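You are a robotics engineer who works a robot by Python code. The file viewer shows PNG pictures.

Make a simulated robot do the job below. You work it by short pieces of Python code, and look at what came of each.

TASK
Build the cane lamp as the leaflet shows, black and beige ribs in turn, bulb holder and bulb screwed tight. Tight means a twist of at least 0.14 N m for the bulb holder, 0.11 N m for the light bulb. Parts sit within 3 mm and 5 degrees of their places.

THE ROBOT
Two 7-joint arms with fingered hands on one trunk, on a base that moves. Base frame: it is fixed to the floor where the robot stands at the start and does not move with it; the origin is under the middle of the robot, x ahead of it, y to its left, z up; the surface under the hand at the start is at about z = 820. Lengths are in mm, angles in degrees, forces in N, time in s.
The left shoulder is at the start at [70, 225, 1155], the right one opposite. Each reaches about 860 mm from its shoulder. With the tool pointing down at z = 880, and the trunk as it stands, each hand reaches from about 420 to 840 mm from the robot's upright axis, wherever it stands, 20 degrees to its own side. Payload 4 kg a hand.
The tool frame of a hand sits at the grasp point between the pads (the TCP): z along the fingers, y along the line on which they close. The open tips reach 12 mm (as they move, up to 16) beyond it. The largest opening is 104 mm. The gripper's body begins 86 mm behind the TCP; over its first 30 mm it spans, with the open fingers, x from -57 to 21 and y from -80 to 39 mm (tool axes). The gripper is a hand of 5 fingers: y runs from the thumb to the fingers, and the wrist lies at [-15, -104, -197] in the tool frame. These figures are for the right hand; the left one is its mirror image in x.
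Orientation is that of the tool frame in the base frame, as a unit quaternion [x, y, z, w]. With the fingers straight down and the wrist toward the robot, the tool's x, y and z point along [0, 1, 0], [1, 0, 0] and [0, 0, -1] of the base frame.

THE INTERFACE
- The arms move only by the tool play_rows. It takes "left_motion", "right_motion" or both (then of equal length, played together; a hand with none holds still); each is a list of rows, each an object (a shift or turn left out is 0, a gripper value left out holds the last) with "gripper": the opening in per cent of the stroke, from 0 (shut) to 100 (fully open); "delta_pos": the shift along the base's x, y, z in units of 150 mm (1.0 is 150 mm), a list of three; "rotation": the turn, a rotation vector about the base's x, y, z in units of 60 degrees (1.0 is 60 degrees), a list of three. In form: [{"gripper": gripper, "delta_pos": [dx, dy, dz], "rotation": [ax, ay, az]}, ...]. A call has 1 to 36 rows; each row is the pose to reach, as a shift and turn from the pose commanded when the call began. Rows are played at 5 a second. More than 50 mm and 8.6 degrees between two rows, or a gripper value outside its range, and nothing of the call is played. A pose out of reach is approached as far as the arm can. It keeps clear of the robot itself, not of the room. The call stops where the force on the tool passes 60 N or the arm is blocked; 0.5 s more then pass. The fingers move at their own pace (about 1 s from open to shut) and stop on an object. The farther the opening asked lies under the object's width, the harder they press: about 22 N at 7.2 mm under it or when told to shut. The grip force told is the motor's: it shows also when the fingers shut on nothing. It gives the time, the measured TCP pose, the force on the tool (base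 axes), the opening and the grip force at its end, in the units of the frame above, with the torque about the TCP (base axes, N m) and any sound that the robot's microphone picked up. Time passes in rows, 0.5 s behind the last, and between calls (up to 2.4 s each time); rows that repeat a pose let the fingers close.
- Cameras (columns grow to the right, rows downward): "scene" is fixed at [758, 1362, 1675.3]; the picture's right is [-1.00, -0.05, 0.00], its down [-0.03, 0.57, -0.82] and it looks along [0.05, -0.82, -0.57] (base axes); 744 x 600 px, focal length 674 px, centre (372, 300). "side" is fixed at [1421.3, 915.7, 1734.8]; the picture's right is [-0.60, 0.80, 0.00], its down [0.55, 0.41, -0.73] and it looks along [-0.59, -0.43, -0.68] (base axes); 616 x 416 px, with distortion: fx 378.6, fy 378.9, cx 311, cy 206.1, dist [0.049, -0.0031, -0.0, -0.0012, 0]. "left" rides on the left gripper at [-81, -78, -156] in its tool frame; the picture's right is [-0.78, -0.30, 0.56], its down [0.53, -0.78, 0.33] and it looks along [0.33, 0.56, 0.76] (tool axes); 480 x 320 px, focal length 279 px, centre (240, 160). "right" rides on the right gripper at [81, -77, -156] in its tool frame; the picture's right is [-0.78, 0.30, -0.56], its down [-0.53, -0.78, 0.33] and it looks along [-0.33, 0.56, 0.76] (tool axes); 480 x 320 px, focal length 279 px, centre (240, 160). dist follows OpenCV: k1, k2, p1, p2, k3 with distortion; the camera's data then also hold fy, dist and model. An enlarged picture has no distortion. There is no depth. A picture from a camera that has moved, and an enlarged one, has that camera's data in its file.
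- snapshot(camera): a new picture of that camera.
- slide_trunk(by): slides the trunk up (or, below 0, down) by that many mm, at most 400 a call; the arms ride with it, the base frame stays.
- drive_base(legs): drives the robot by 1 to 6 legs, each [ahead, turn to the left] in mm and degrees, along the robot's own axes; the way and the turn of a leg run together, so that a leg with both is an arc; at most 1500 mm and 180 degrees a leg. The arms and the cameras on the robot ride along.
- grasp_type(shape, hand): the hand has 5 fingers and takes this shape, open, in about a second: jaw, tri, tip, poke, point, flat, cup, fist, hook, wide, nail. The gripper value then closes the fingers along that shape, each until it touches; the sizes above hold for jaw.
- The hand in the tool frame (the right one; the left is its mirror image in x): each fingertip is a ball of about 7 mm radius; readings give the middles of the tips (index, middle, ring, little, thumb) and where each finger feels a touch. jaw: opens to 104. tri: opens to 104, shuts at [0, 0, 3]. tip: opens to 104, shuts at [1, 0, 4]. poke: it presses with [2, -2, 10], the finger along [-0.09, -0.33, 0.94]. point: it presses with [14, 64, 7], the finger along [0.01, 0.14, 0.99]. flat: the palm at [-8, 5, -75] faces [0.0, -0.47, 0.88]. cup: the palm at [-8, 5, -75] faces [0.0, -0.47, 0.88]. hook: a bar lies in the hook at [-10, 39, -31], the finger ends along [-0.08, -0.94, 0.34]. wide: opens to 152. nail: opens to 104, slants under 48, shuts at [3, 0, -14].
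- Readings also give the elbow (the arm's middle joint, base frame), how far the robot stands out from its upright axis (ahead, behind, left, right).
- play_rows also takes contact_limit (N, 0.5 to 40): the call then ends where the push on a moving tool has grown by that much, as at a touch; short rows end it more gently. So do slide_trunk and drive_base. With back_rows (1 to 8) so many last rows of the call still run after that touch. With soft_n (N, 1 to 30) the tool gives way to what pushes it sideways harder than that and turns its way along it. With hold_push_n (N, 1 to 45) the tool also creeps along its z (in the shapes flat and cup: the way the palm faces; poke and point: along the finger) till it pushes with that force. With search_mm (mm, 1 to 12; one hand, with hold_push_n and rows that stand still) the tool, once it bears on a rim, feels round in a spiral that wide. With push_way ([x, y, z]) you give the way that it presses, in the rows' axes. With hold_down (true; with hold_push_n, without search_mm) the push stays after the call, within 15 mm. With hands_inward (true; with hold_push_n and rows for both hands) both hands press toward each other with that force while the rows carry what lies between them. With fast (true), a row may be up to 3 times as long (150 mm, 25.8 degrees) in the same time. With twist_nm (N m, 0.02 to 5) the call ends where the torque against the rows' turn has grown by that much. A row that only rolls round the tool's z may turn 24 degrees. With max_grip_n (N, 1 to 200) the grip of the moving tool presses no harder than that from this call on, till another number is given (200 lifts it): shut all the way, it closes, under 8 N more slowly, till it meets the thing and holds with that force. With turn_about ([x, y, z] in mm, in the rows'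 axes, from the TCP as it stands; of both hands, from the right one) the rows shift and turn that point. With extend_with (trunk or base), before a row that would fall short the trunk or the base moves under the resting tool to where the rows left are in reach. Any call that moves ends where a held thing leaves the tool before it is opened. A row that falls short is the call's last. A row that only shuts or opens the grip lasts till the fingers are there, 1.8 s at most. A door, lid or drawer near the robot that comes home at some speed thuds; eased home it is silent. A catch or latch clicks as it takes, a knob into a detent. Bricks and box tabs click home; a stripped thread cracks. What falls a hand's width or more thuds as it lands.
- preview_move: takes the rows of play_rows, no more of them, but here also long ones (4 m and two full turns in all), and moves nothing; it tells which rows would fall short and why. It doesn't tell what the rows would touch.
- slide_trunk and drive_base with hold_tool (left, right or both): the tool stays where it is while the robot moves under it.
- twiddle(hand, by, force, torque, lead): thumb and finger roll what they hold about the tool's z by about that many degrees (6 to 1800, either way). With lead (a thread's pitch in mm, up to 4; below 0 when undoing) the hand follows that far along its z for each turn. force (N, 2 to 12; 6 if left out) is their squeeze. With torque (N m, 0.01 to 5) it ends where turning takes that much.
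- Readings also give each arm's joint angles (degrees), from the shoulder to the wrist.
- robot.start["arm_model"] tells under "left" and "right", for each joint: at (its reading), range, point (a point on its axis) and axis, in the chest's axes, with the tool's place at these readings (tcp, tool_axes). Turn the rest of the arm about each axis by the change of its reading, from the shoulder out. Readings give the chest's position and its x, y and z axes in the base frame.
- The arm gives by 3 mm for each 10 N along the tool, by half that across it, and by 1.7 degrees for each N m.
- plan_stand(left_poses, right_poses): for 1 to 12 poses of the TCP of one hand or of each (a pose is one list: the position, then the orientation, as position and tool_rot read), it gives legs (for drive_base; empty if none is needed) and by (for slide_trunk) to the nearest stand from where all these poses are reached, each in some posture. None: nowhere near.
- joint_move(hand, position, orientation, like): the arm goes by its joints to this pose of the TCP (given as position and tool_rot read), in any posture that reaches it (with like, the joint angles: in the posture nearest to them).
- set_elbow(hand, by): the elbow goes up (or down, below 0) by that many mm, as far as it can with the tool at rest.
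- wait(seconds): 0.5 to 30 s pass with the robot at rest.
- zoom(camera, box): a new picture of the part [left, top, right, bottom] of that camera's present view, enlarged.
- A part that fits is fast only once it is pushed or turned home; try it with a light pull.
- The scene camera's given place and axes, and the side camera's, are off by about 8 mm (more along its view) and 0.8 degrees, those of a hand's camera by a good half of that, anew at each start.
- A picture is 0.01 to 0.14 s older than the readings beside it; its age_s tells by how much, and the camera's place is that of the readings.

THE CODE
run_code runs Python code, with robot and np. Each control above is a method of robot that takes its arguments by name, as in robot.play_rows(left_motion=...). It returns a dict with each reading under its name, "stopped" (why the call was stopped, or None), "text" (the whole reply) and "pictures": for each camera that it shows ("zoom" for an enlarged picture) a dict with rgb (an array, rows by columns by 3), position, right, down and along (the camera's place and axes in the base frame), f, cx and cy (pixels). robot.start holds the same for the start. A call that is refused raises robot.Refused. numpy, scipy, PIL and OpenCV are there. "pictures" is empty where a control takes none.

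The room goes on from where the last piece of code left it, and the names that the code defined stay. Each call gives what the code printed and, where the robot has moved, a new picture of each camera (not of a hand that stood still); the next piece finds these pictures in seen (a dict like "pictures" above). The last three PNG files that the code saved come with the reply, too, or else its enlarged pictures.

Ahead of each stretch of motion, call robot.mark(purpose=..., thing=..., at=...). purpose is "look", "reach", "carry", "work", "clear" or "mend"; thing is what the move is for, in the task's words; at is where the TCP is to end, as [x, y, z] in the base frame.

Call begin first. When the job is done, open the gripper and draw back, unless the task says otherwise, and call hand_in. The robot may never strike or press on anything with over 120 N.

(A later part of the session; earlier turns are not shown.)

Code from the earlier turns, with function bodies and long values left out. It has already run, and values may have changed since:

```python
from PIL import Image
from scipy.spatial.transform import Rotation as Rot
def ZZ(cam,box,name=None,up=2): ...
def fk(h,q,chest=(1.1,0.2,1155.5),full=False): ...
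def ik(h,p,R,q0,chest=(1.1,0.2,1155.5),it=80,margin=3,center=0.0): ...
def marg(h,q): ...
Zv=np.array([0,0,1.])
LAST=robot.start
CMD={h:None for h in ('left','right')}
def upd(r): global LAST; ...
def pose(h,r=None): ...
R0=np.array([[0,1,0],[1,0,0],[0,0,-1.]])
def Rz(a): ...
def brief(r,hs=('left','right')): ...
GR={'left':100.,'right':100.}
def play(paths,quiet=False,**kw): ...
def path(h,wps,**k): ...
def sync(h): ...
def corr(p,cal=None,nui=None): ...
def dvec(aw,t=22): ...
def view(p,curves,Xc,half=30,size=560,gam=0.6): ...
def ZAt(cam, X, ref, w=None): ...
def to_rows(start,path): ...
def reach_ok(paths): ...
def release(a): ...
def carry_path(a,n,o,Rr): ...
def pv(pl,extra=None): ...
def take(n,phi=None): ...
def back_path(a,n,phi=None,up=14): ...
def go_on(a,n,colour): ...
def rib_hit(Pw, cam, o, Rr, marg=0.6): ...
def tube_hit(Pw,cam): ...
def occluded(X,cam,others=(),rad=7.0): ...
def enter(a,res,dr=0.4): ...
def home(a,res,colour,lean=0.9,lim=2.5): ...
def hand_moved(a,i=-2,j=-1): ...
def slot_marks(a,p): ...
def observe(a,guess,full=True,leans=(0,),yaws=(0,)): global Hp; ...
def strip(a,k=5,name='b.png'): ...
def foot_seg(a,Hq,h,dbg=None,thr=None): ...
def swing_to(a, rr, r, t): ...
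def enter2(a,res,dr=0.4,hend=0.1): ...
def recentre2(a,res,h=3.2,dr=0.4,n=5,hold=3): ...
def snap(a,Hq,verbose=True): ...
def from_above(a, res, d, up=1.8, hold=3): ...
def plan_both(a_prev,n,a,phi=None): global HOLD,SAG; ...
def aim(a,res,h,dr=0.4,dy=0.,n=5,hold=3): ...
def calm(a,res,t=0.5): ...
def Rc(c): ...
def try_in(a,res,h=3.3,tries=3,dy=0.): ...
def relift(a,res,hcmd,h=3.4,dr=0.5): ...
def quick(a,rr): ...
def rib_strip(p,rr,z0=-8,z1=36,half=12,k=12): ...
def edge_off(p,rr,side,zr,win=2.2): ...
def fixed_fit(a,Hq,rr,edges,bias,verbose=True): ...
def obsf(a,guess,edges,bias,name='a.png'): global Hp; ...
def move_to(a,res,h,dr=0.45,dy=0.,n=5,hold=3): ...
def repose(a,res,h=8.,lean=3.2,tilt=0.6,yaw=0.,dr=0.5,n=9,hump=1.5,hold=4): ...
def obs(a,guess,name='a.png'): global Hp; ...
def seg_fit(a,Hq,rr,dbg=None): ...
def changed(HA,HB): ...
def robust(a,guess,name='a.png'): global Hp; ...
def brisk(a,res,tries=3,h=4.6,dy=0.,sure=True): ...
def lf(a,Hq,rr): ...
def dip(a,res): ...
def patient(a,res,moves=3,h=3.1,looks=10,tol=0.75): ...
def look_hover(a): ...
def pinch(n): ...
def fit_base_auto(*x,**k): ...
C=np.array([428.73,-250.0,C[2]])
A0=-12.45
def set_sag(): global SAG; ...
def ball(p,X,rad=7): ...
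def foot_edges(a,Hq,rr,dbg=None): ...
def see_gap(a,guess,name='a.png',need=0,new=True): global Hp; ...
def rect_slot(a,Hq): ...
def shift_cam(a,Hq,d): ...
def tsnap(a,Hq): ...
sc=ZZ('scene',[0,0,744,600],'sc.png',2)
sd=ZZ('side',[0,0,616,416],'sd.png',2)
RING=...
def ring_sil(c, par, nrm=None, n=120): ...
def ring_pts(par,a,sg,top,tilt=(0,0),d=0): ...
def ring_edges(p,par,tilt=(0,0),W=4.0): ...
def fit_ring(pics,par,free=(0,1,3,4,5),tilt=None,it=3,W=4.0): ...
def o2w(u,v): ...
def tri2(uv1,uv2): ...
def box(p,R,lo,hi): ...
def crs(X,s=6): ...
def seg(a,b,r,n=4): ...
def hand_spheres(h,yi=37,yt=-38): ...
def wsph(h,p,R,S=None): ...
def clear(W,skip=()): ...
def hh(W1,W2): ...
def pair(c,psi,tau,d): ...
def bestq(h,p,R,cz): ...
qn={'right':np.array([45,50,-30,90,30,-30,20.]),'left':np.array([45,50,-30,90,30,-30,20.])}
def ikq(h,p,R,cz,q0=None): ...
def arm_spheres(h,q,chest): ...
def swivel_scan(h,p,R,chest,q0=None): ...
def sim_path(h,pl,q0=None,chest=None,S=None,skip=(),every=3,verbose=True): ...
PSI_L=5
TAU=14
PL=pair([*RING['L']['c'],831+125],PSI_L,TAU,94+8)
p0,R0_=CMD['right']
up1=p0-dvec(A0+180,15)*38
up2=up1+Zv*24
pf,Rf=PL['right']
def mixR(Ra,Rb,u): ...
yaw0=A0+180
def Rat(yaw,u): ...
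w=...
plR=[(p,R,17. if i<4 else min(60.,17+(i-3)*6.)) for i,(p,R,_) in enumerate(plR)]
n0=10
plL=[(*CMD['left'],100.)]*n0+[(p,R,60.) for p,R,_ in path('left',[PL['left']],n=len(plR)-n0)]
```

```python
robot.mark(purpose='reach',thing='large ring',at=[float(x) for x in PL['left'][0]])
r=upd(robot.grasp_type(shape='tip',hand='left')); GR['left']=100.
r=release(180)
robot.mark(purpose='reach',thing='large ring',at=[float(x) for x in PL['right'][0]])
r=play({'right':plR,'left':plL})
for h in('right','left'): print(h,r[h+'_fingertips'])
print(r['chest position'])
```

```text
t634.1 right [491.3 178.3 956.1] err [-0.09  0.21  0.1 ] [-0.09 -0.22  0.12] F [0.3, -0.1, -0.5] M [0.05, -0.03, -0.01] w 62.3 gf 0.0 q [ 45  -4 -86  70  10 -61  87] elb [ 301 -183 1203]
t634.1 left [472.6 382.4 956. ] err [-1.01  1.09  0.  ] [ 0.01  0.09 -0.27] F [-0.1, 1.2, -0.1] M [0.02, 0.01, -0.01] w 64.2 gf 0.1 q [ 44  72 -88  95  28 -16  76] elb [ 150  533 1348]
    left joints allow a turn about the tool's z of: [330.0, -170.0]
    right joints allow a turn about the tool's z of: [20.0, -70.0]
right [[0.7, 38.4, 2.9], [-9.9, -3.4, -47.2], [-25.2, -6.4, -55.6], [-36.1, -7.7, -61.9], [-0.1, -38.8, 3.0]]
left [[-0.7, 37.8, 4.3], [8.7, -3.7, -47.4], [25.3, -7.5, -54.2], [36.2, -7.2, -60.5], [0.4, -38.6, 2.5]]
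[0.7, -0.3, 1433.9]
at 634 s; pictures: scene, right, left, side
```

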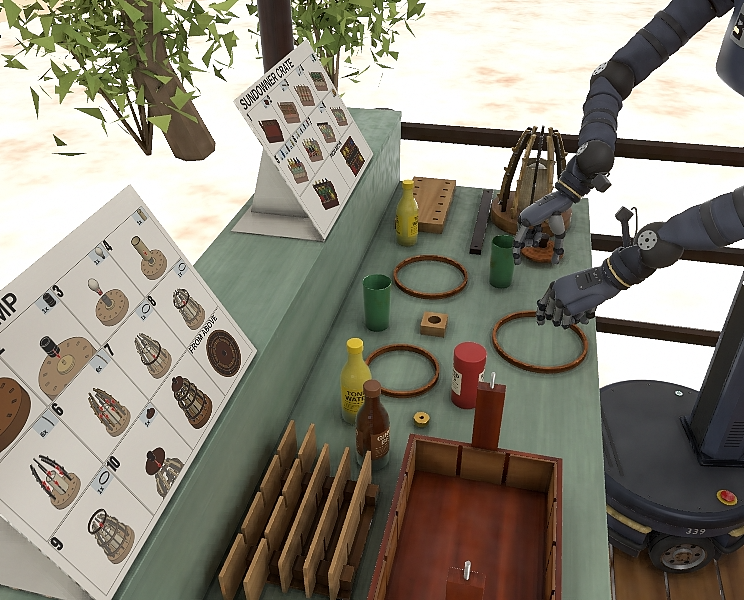

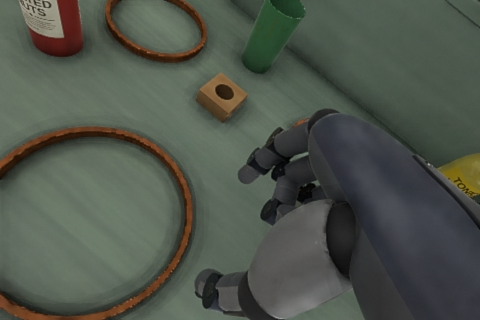

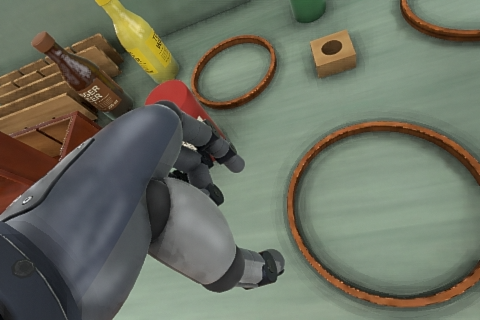

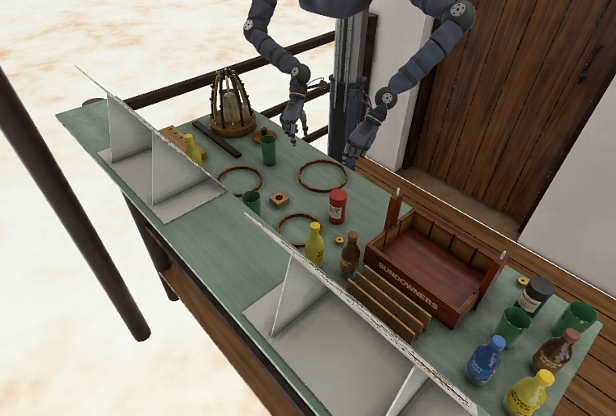

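```python
ch=np.array(LAST['chest position'])
for dz in(0,-80,-100,-120): print(dz,clear(arm_spheres('right',LAST['right_joint angles'],ch+[0,0,dz])))
X=np.array([C[0],C[1],960.])
a=ZAt('scene',X,sc); b=ZAt('side',X,sd)
LP=(a,b)
Image.fromarray(np.hstack([view(p,[],X,half=135,size=900) for p in(a,b)])).save('lamp.png')
W=arm_spheres('right',LAST['right_joint angles'],ch); X=np.array(LAST['right_elbow'])+[50,50,0]
ims=[]
for cam,ref,w_ in(('scene',sc,260),('side',sd,200)):
    p=ZAt(cam,X,ref,w_); c=corr(p); t=np.linspace(0,2*np.pi,40)
    cur=[(w[:3]+w[3]*(np.cos(t)[:,None]*c['right']+np.sin(t)[:,None]*c['down']),(0,255,255)) for w in W[::2]]
    ims.append(view(p,cur,X,half=260,size=800))
Image.fromarray(np.hstack(ims)).save('arm.png')
```

```text
0 (np.float64(117.0), 'lamp')
-80 (np.float64(60.4), 'lamp')
-100 (np.float64(51.1), 'lamp')
-120 (np.float64(43.9), 'lamp')
at 634 s; pictures: lamp.png, arm.png
```

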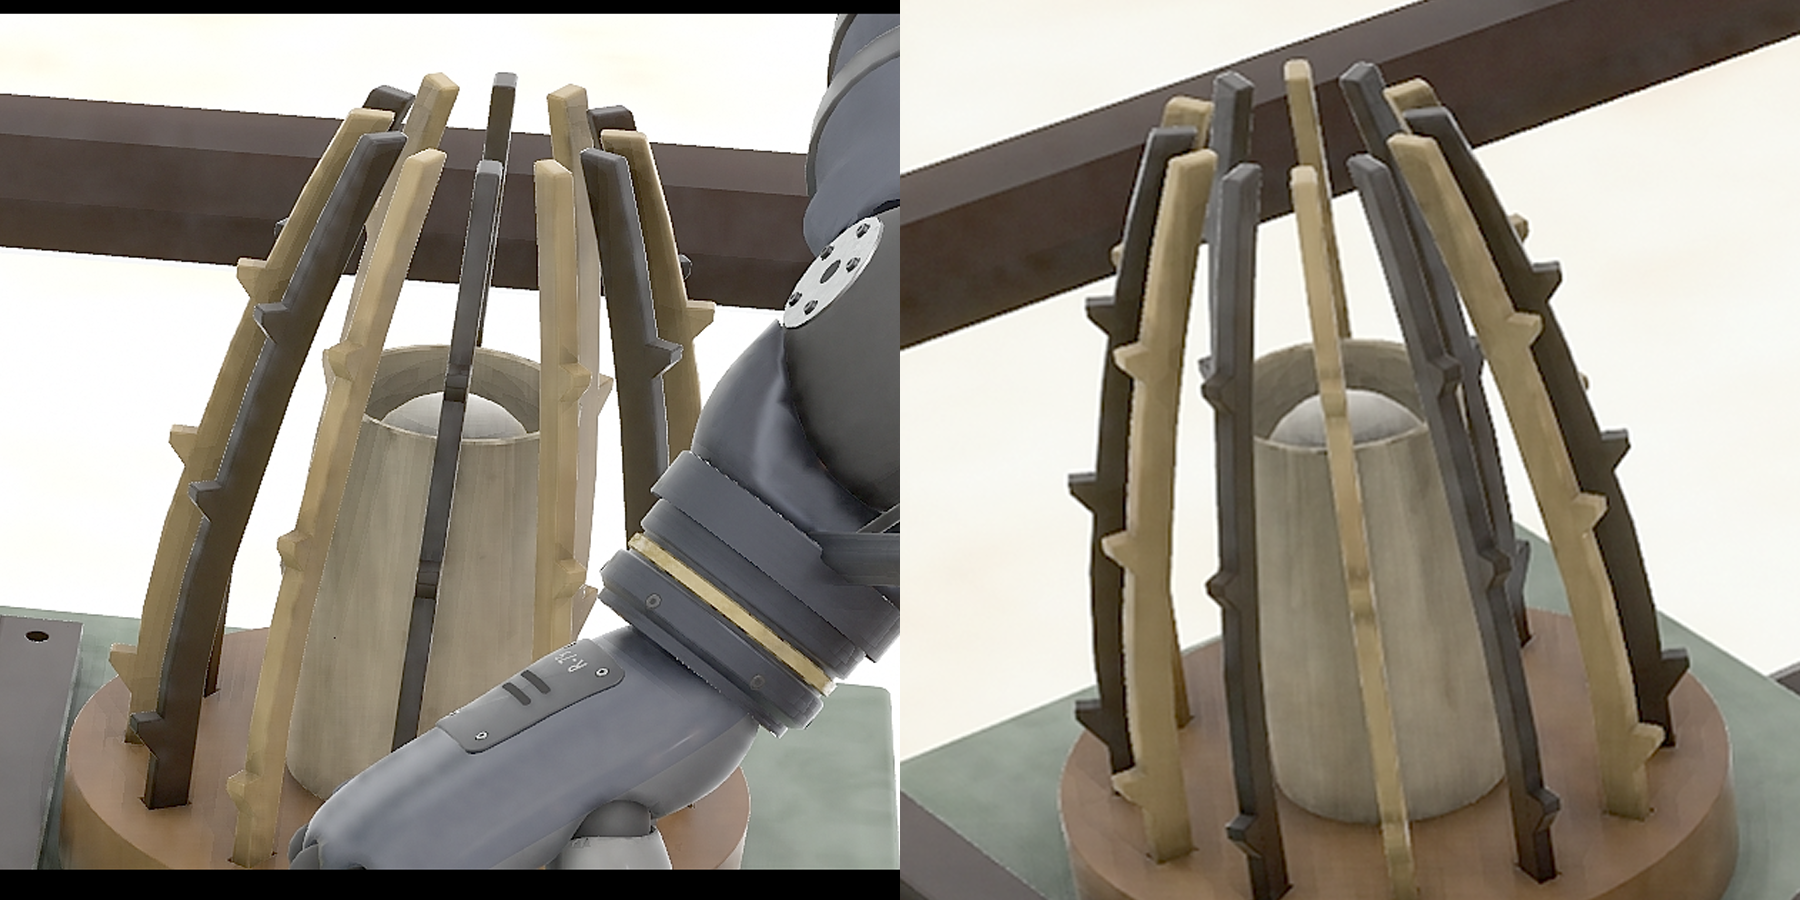

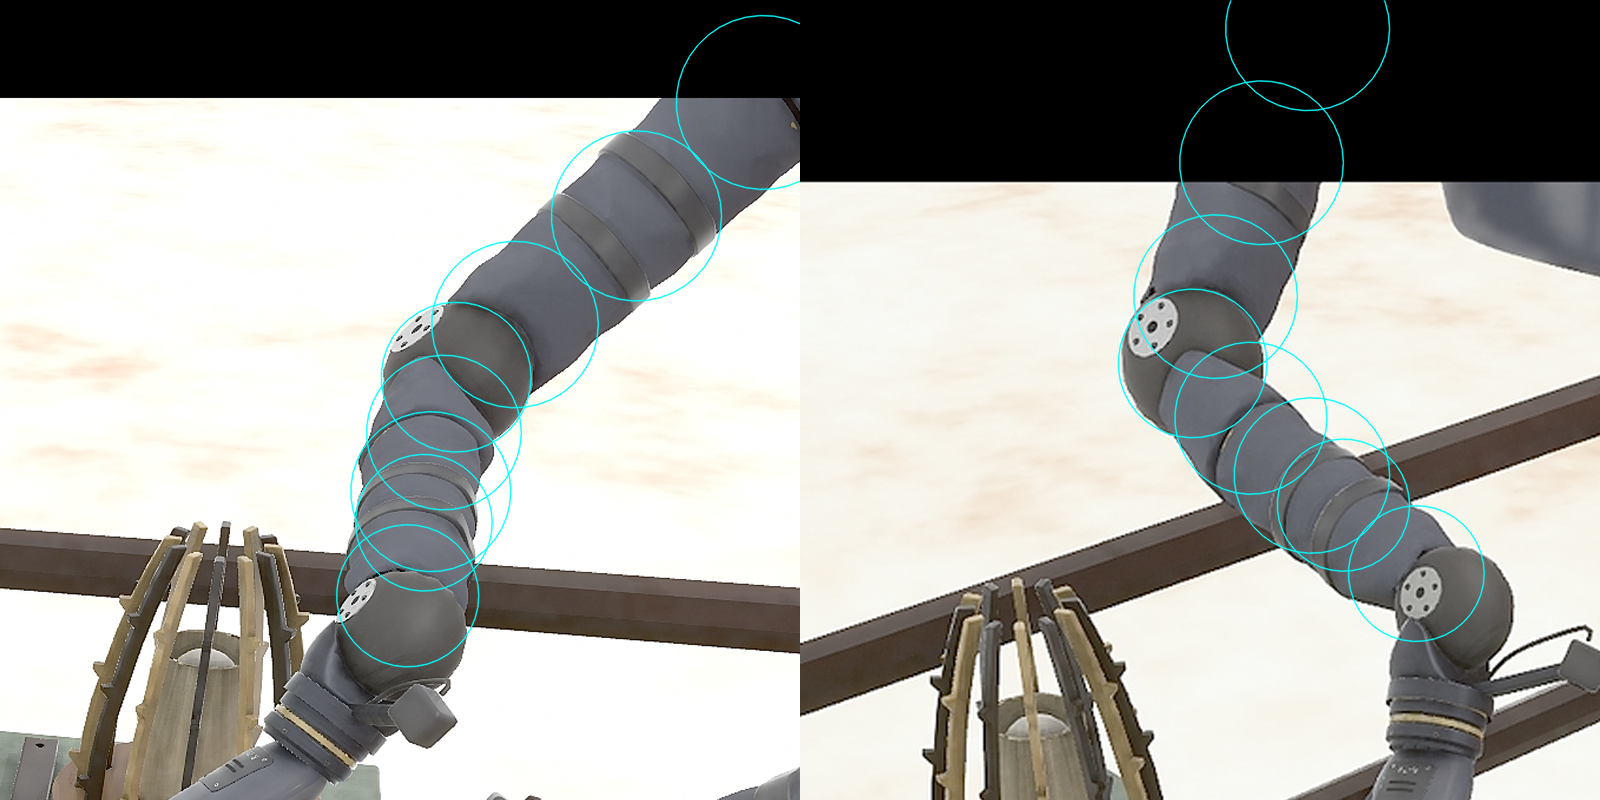

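```python
PG=pair([*RING['L']['c'],830.9],PSI_L,TAU,97.5)
robot.mark(purpose='reach',thing='large ring',at=[float(x) for x in PG['right'][0]])
def trunk(by,**kw):
    z0=LAST['chest position'][2]
    r=upd(robot.slide_trunk(by=by,**kw))
    for h in('right','left'):
        if r.get('stopped'): sync(h)
        elif kw.get('hold_tool') not in(h,'both'): CMD[h]=(CMD[h][0]+Zv*by,CMD[h][1])
    brief(r); print('chest',z0,'->',r['chest position'])
    return r
r=trunk(-117)
def tips(h,r=None):
    r=LAST if r is None else r
    p,R=pose(h,r); return p+np.array(r[h+'_fingertips'],float)@R.T
def sphere_c(p,X,rad):
    c=corr(p); t=np.linspace(0,2*np.pi,30); v=X-c['position']; v/=np.linalg.norm(v); a=np.cross(v,Zv); a/=np.linalg.norm(a); b=np.cross(v,a)
    return X+rad*(np.cos(t)[:,None]*a+np.sin(t)[:,None]*b)
def tipview(name,hs=('right','left'),extra=(),half=62,idx=(0,4)):
    rows=[]
    for h in hs:
        T=tips(h)[list(idx)]; X=T.mean(0); print(h,T.round(1).tolist())
        row=[]
        for cam,ref in(('scene',sc),('side',sd)):
            p=ZAt(cam,X,ref); row.append(view(p,[(sphere_c(p,t,7.5),(0,255,255)) for t in T]+list(extra),X+Zv*10,half=half,size=640))
        rows.append(np.hstack(row))
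    Image.fromarray(np.vstack(rows)).save(name)
tipview('tips.png')
```

```text
t636.1 left [473.2 382.9 840.4] err [-0.41  1.59  1.4 ] [ 0.01  0.09 -0.27] F [0.8, 0.3, -0.2] M [0.04, 0.01, 0.0] w 64.2 gf 0.1 q [ 45  73 -90  95  28 -16  76] elb [ 155  534 1231]
t636.1 right [490.6 179.1 839.7] err [-0.79  1.01  0.7 ] [-0.1  -0.06  0.14] F [-0.7, 1.4, 0.5] M [0.01, -0.01, -0.03] w 62.3 gf 0.0 q [ 45  -4 -86  70  10 -61  88] elb [ 304 -184 1092]
chest 1433.9 -> [-0.8, 0.0, 1317.3]
right [[528.7, 183.9, 837.1], [451.9, 176.2, 836.7]]
left [[511.0, 384.3, 836.3], [434.7, 379.5, 837.9]]
at 636 s; pictures: scene, right, left, side, tips.png
```

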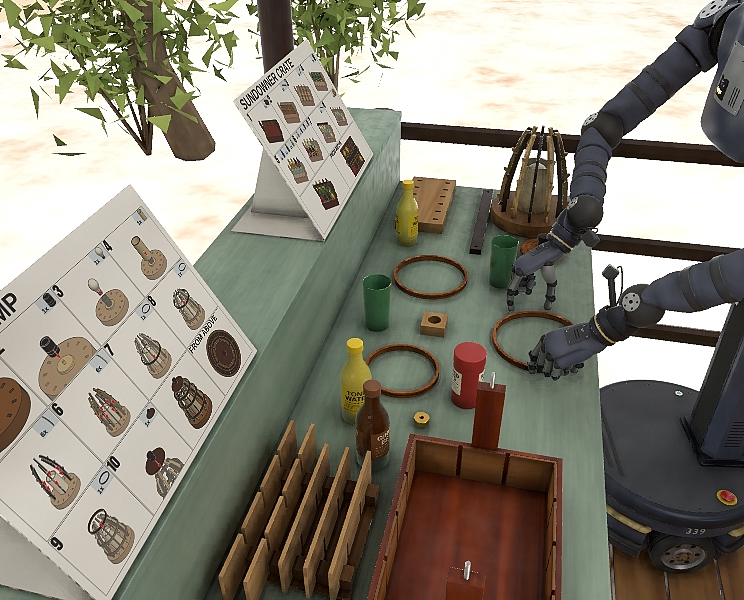

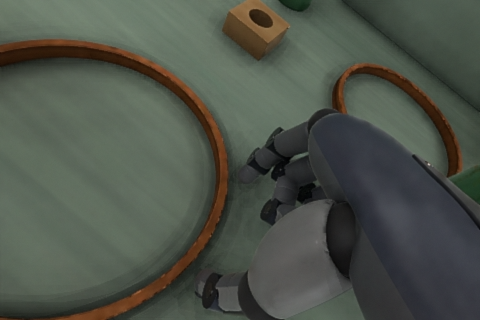

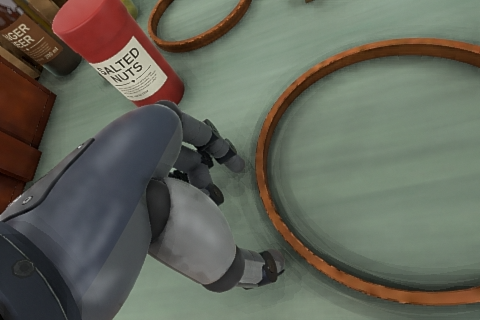

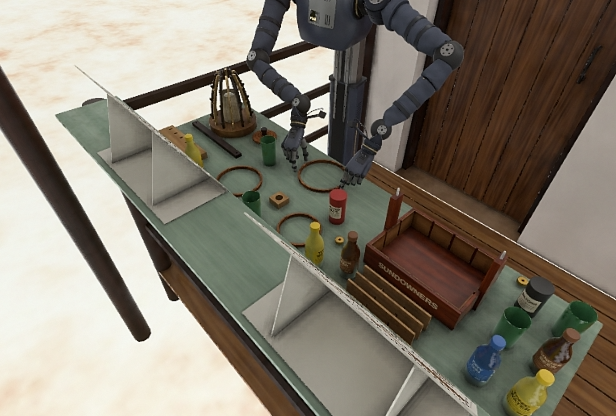

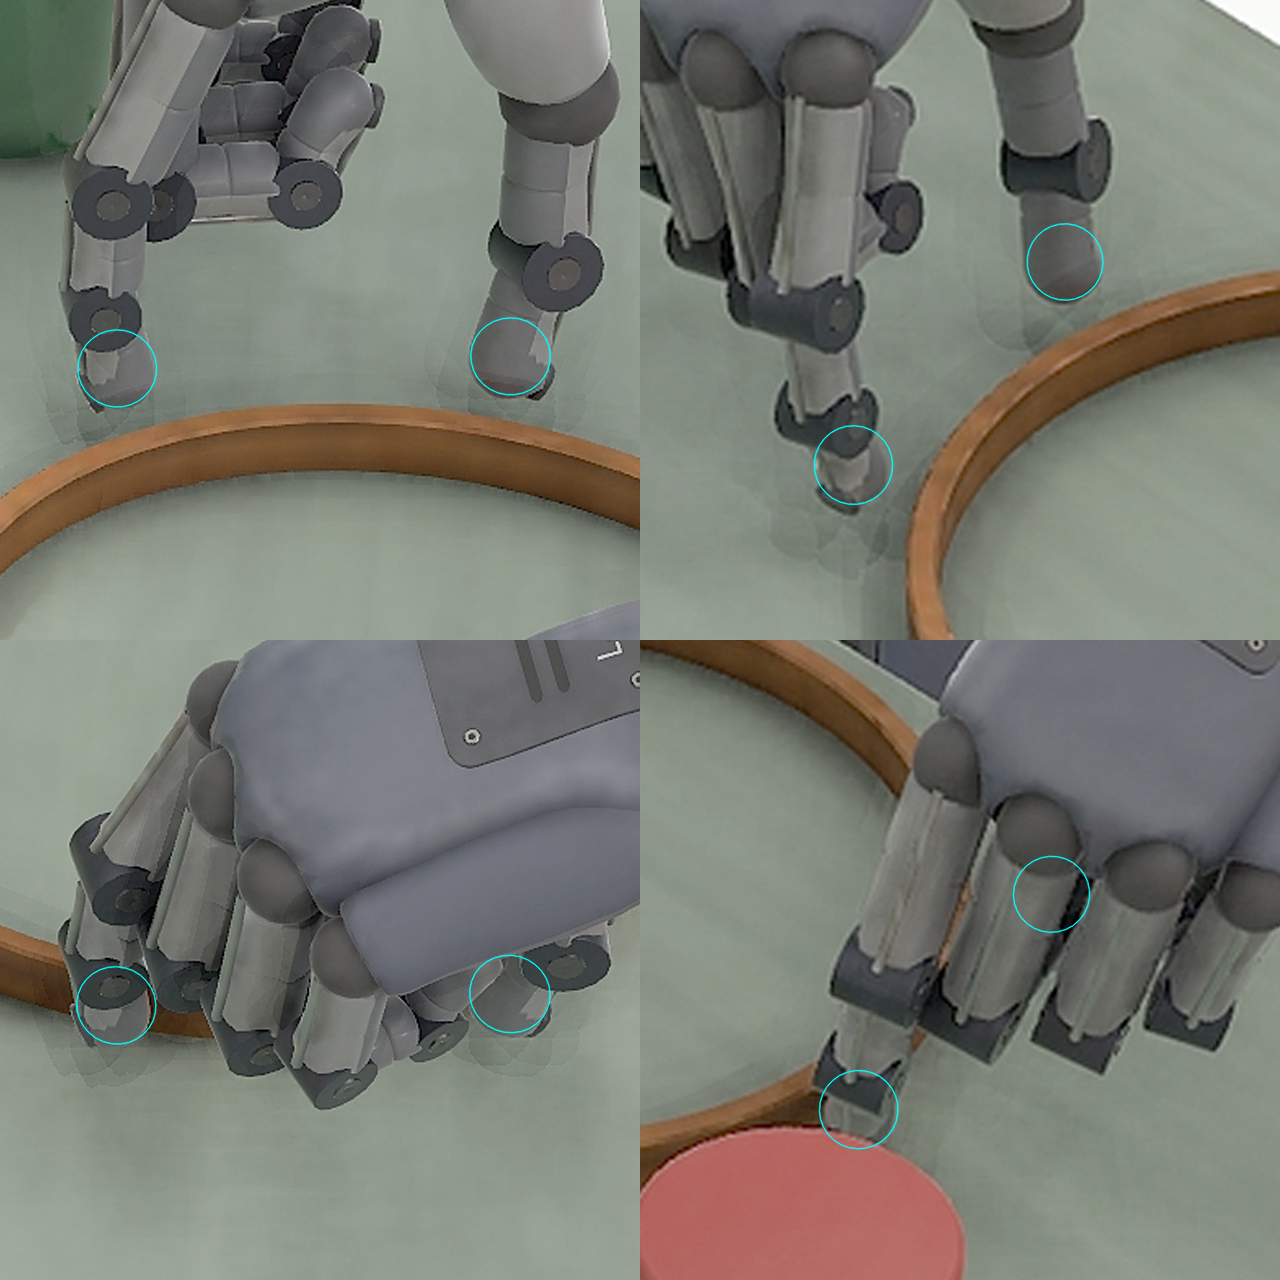

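```python
PG=pair([RING['L']['c'][0]+0.6,RING['L']['c'][1]-1.2,830.1],PSI_L,TAU,97.5)
r=play({h:path(h,[PG[h]],n=4) for h in PG},contact_limit=3.0)
tipview('tips.png')
```

```text
STOPPED: stopped in row 4 (right hand): the force on the tool changed by as much as was asked; the commanded pose now lies on the row's line, as far along as the tool got
t637.5 right [490.  182.2 831.8] err [0. 0. 0.] [0. 0. 0.] F [-1.0, 0.8, -0.3] M [0.0, 0.02, 0.01] w 64.0 gf 0.0 q [ 45  -4 -86  68  10 -59  88] elb [ 300 -180 1088]
t637.5 left [474.9 377.4 832.3] err [0. 0. 0.] [0. 0. 0.] F [0.2, 0.2, -0.1] M [0.02, 0.07, -0.03] w 63.9 gf 0.1 q [ 43  71 -88  94  26 -16  78] elb [ 156  531 1227]
    left joints allow a turn about the tool's z of: [330.0, -170.0]
    right joints allow a turn about the tool's z of: [20.0, -70.0]
    stopped in row 4 (right hand): the force on the tool changed by as much as was asked; the commanded pose now lies on the row's line, as far along as the tool got
right [[528.1, 187.0, 829.2], [450.0, 179.3, 828.6]]
left [[512.7, 378.8, 828.2], [436.4, 374.0, 829.8]]
at 638 s; pictures: scene, right, left, side, tips.png
```

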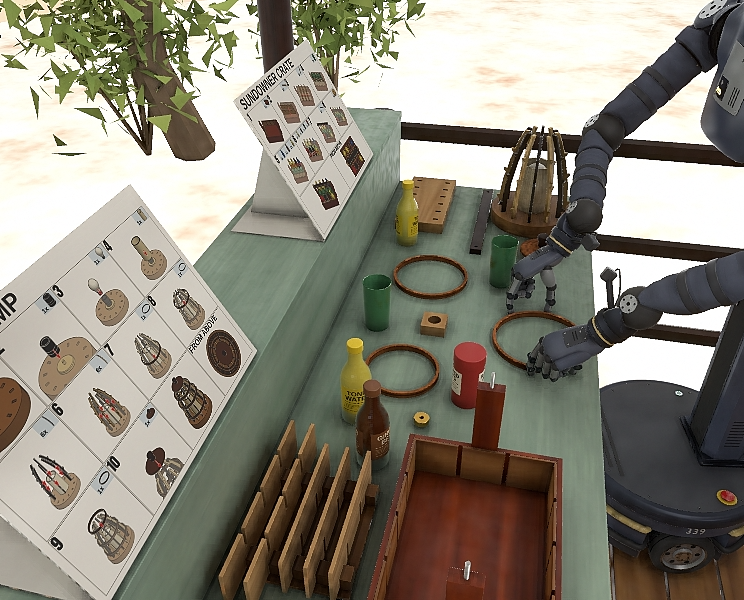

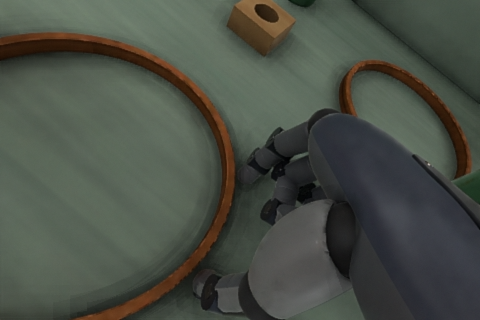

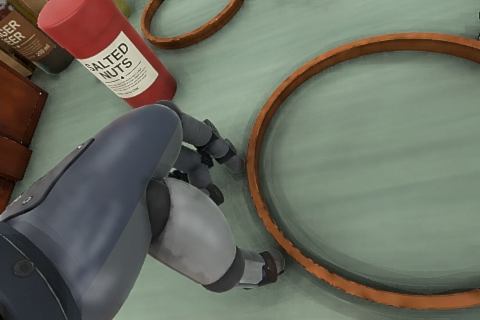

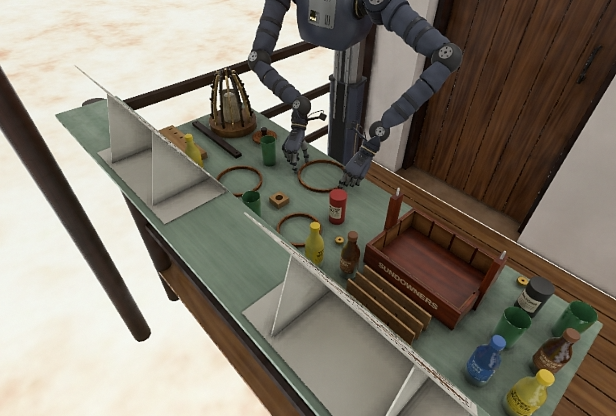

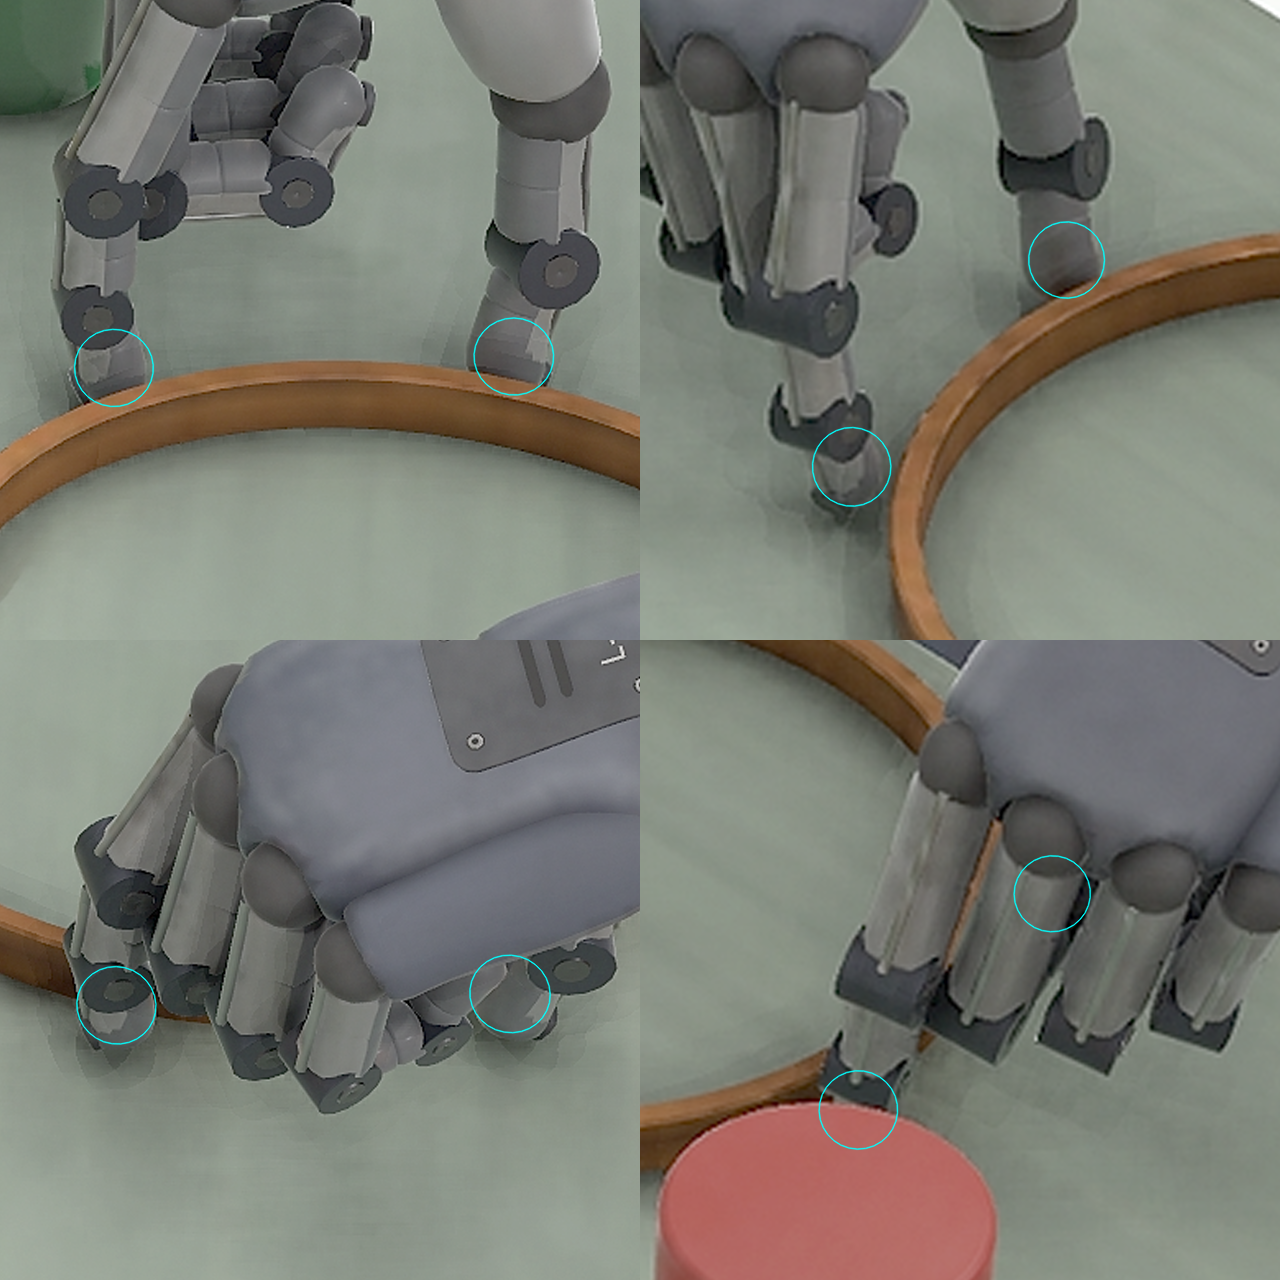

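```python
def mid(): return (pose('right')[0]+pose('left')[0])/2
def both(pl,F=6.0,start=None,quiet=False,**kw):
    # pl: rows (p,R) of the middle point, from start=(mid,I)
    m=mid() if start is None else start
    rows=to_rows((m,np.eye(3)),[(p,R,None) for p,R,*_ in pl])
    args=dict(left_motion=rows,right_motion=rows,turn_about=[float(x) for x in m-pose('right')[0]],**kw)
    if F: args.update(hands_inward=True,hold_push_n=F)
    r=upd(robot.play_rows(**args)); sync('left'); sync('right')
    if not quiet:
        brief(r); print('mid',mid().round(1),'half gap',round(np.linalg.norm(pose('right')[0]-pose('left')[0])/2,1))
        for h in('right','left'): print(h,r[h+'_fingertips'][0],r[h+'_fingertips'][4])
    return r
robot.mark(purpose='reach',thing='large ring',at=[float(x) for x in pose('right')[0]+[0,3,0]])
m=mid()
r=both([(m-Zv*0.4,np.eye(3))]*7,6.0)
tipview('tips.png')
```

```text
t639.4 left [474.9 371.1 832.1] err [0. 0. 0.] [0. 0. 0.] F [-1.0, 5.7, -0.5] M [0.02, -0.05, 0.04] w 64.1 gf 0.1 q [ 42  71 -87  95  24 -18  79] elb [ 156  530 1224]
t639.4 right [491.  190.  832.3] err [0. 0. 0.] [0. 0. 0.] F [0.3, -5.4, 1.4] M [-0.07, 0.11, -0.01] w 59.9 gf 0.7 q [ 45  -6 -86  66  10 -60  87] elb [ 301 -170 1085]
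    left_mean force: [-0.38, 3.33, 0.41]
    left_touch: [[-3.5, 37.1, 4.4], -, -, -, [-3.8, -37.9, 4.2]]
    right_mean force: [0.2, -3.69, 1.67]
    right_touch: [[4.1, 35.0, 5.1], -, -, -, [-2.0, -37.3, 7.3]]
    left joints allow a turn about the tool's z of: [330.0, -170.0]
    right joints allow a turn about the tool's z of: [20.0, -70.0]
mid [483.  280.6 832.2] half gap 90.9
right [-1.9, 37.3, 3.5] [-1.7, -38.5, 3.5]
left [-0.4, 39.3, 4.3] [1.3, -39.7, 2.5]
right [[528.2, 192.2, 828.5], [452.7, 185.8, 828.5]]
left [[514.2, 373.1, 827.9], [435.3, 368.3, 829.5]]
at 639 s; pictures: scene, right, left, side, tips.png
```

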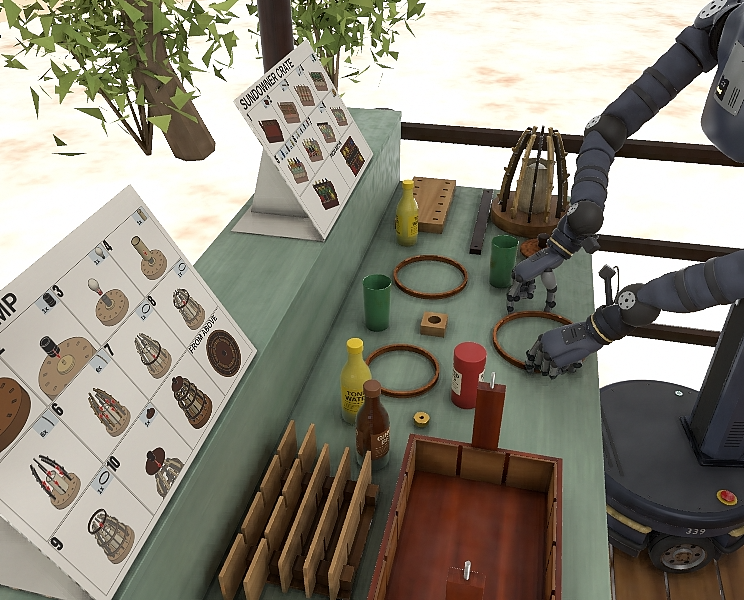

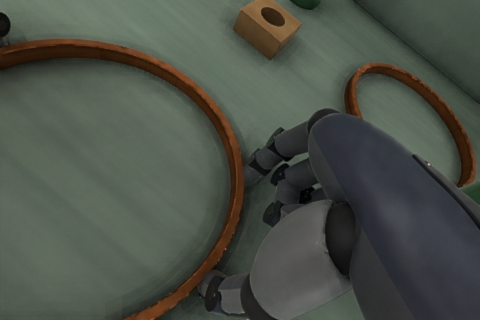

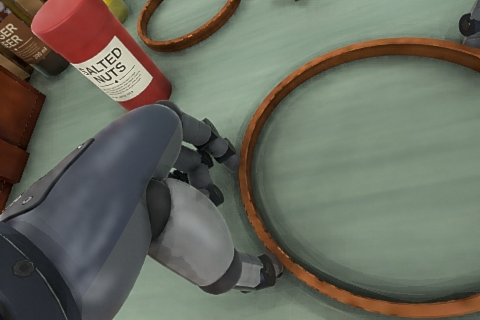

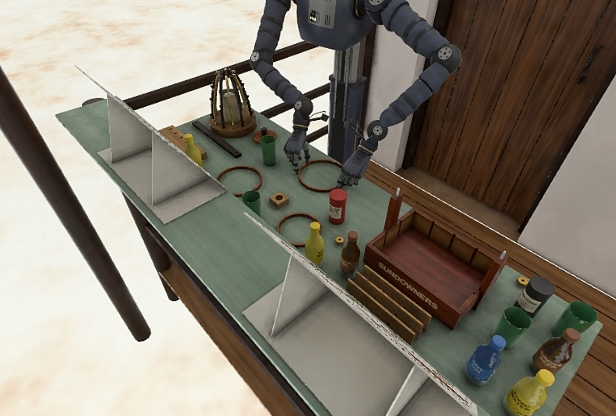

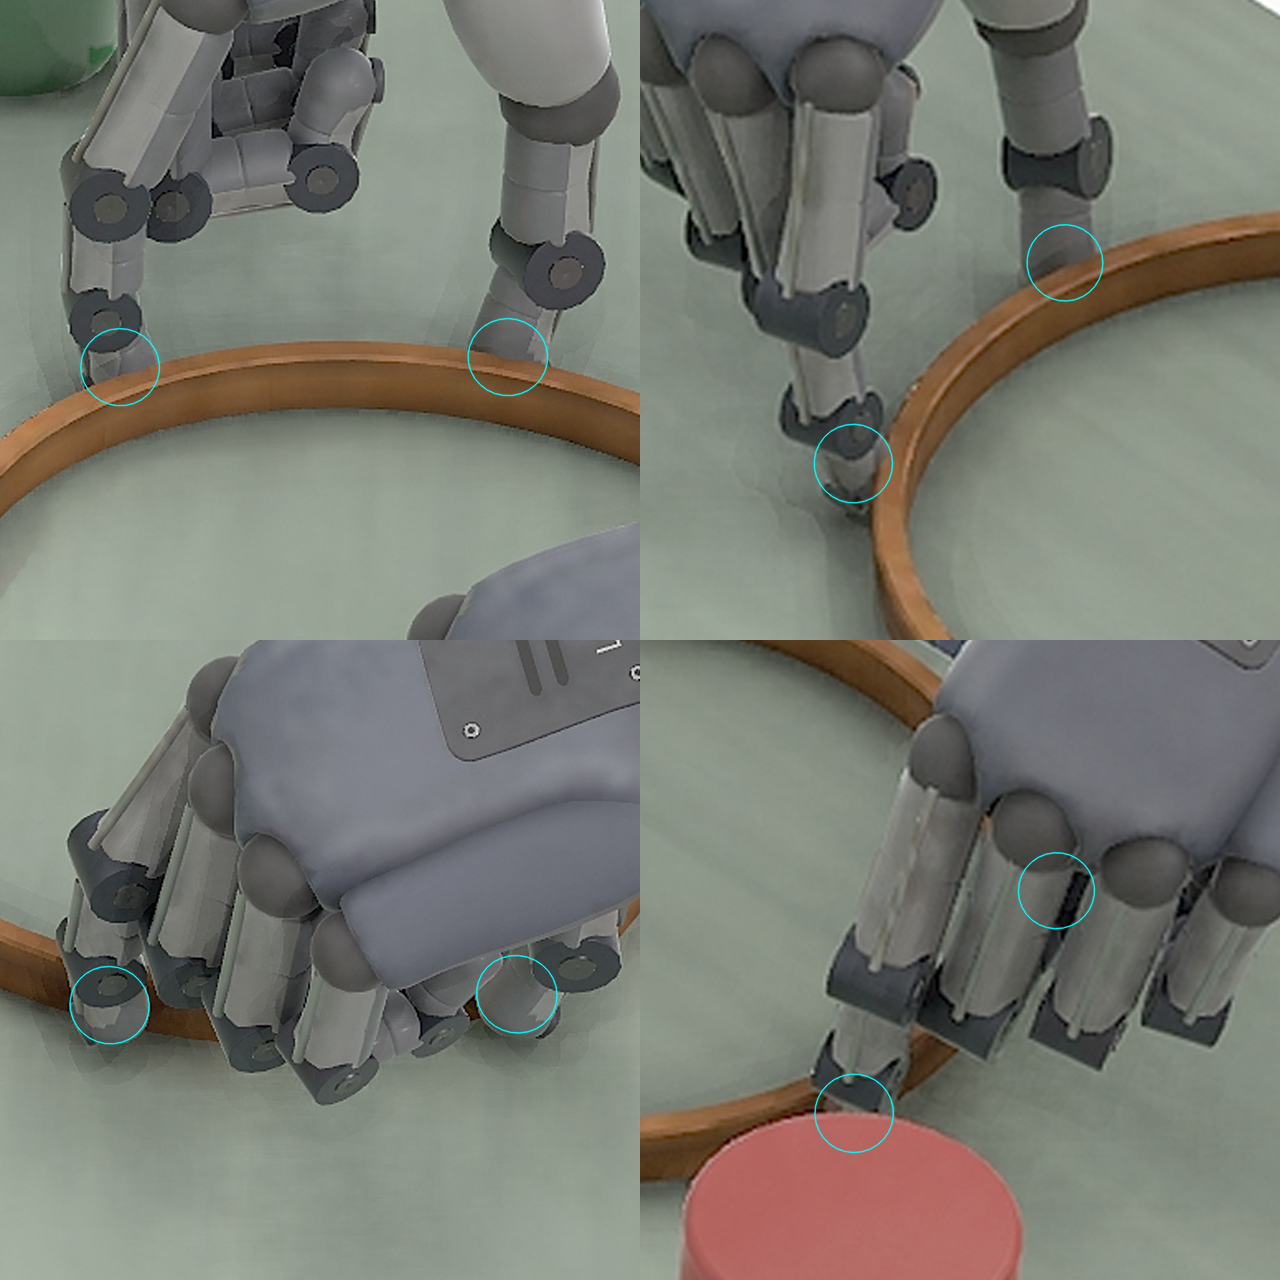

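```python
robot.mark(purpose='carry',thing='large ring',at=[float(x) for x in pair([C[0],C[1],894],PSI_L,TAU,91)['right'][0]])
r=both([(mid()+Zv*z,np.eye(3)) for z in(2,6,12,17,20)],6.0)
def ring_now(k,c,z,tilt=(0,0),cams=('scene','side'),name='ring.png',fit=True,half=115):
    X=np.array([c[0],c[1],z+6]); ps=[ZAt(cam,X,{'scene':sc,'side':sd}[cam],{'scene':125,'side':104}[cam] if k!='L' else None) for cam in cams]
    par=np.array([c[0],c[1],z,RING[k]['ro'],RING[k]['ri'],12.]); tl=np.array(tilt,float)
    if fit:
        par,tl,e,n=fit_ring(ps,par,(0,1,2),tilt=tilt); print('ring',par[:3].round(1),'tilt',tl.round(2),'res',round(e,2),n)
    show_ring(ps,par,tl,name,half)
    return ps,par,tl
def show_ring(ps,par,tl,name='ring.png',half=115,size=900):
    a=np.linspace(0,2*np.pi,73); o=np.ones(73); X=par[:3]+Zv*6
    cur=[(ring_pts(par,a,o*s,o*t>0,tl),col) for s,t,col in((1,1,(0,255,255)),(-1,1,(0,255,255)),(1,0,(255,0,255)))]
    Image.fromarray(np.hstack([view(p,cur,X,half=half,size=size) for p in ps])).save(name)
o=ring_now('L',mid()[:2],mid()[2]-12.3)
```

```text
t640.9 left [475.5 371.5 850.6] err [0. 0. 0.] [0. 0. 0.] F [-0.3, 5.6, 0.2] M [0.05, 0.01, 0.0] w 53.9 gf 1.0 q [ 45  73 -88  98  28 -19  76] elb [ 149  533 1236]
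t640.9 right [491.4 189.  851.7] err [0. 0. 0.] [0. 0. 0.] F [1.2, -5.3, 0.1] M [-0.01, 0.0, -0.02] w 62.7 gf 0.8 q [ 46  -5 -85  70  10 -62  86] elb [ 305 -175 1089]
    left_touch: [[-3.7, 32.0, 4.6], -, -, -, [-2.7, -33.1, 4.2]]
    right_touch: [[2.9, 36.4, 5.9], -, -, -, [1.8, -37.4, 4.3]]
    left joints allow a turn about the tool's z of: [10.0, -160.0]
    right joints allow a turn about the tool's z of: [20.0, -60.0]
mid [483.4 280.2 851.2] half gap 91.6
right [-1.3, 38.1, 4.1] [-4.1, -39.4, 3.7]
left [1.7, 34.3, 3.7] [3.9, -35.3, 2.6]
ring [481.7 278.3 838.3] tilt [-0.01 -0.63] res 0.15 [149, 186]
at 641 s; pictures: scene, right, left, side, ring.png
```

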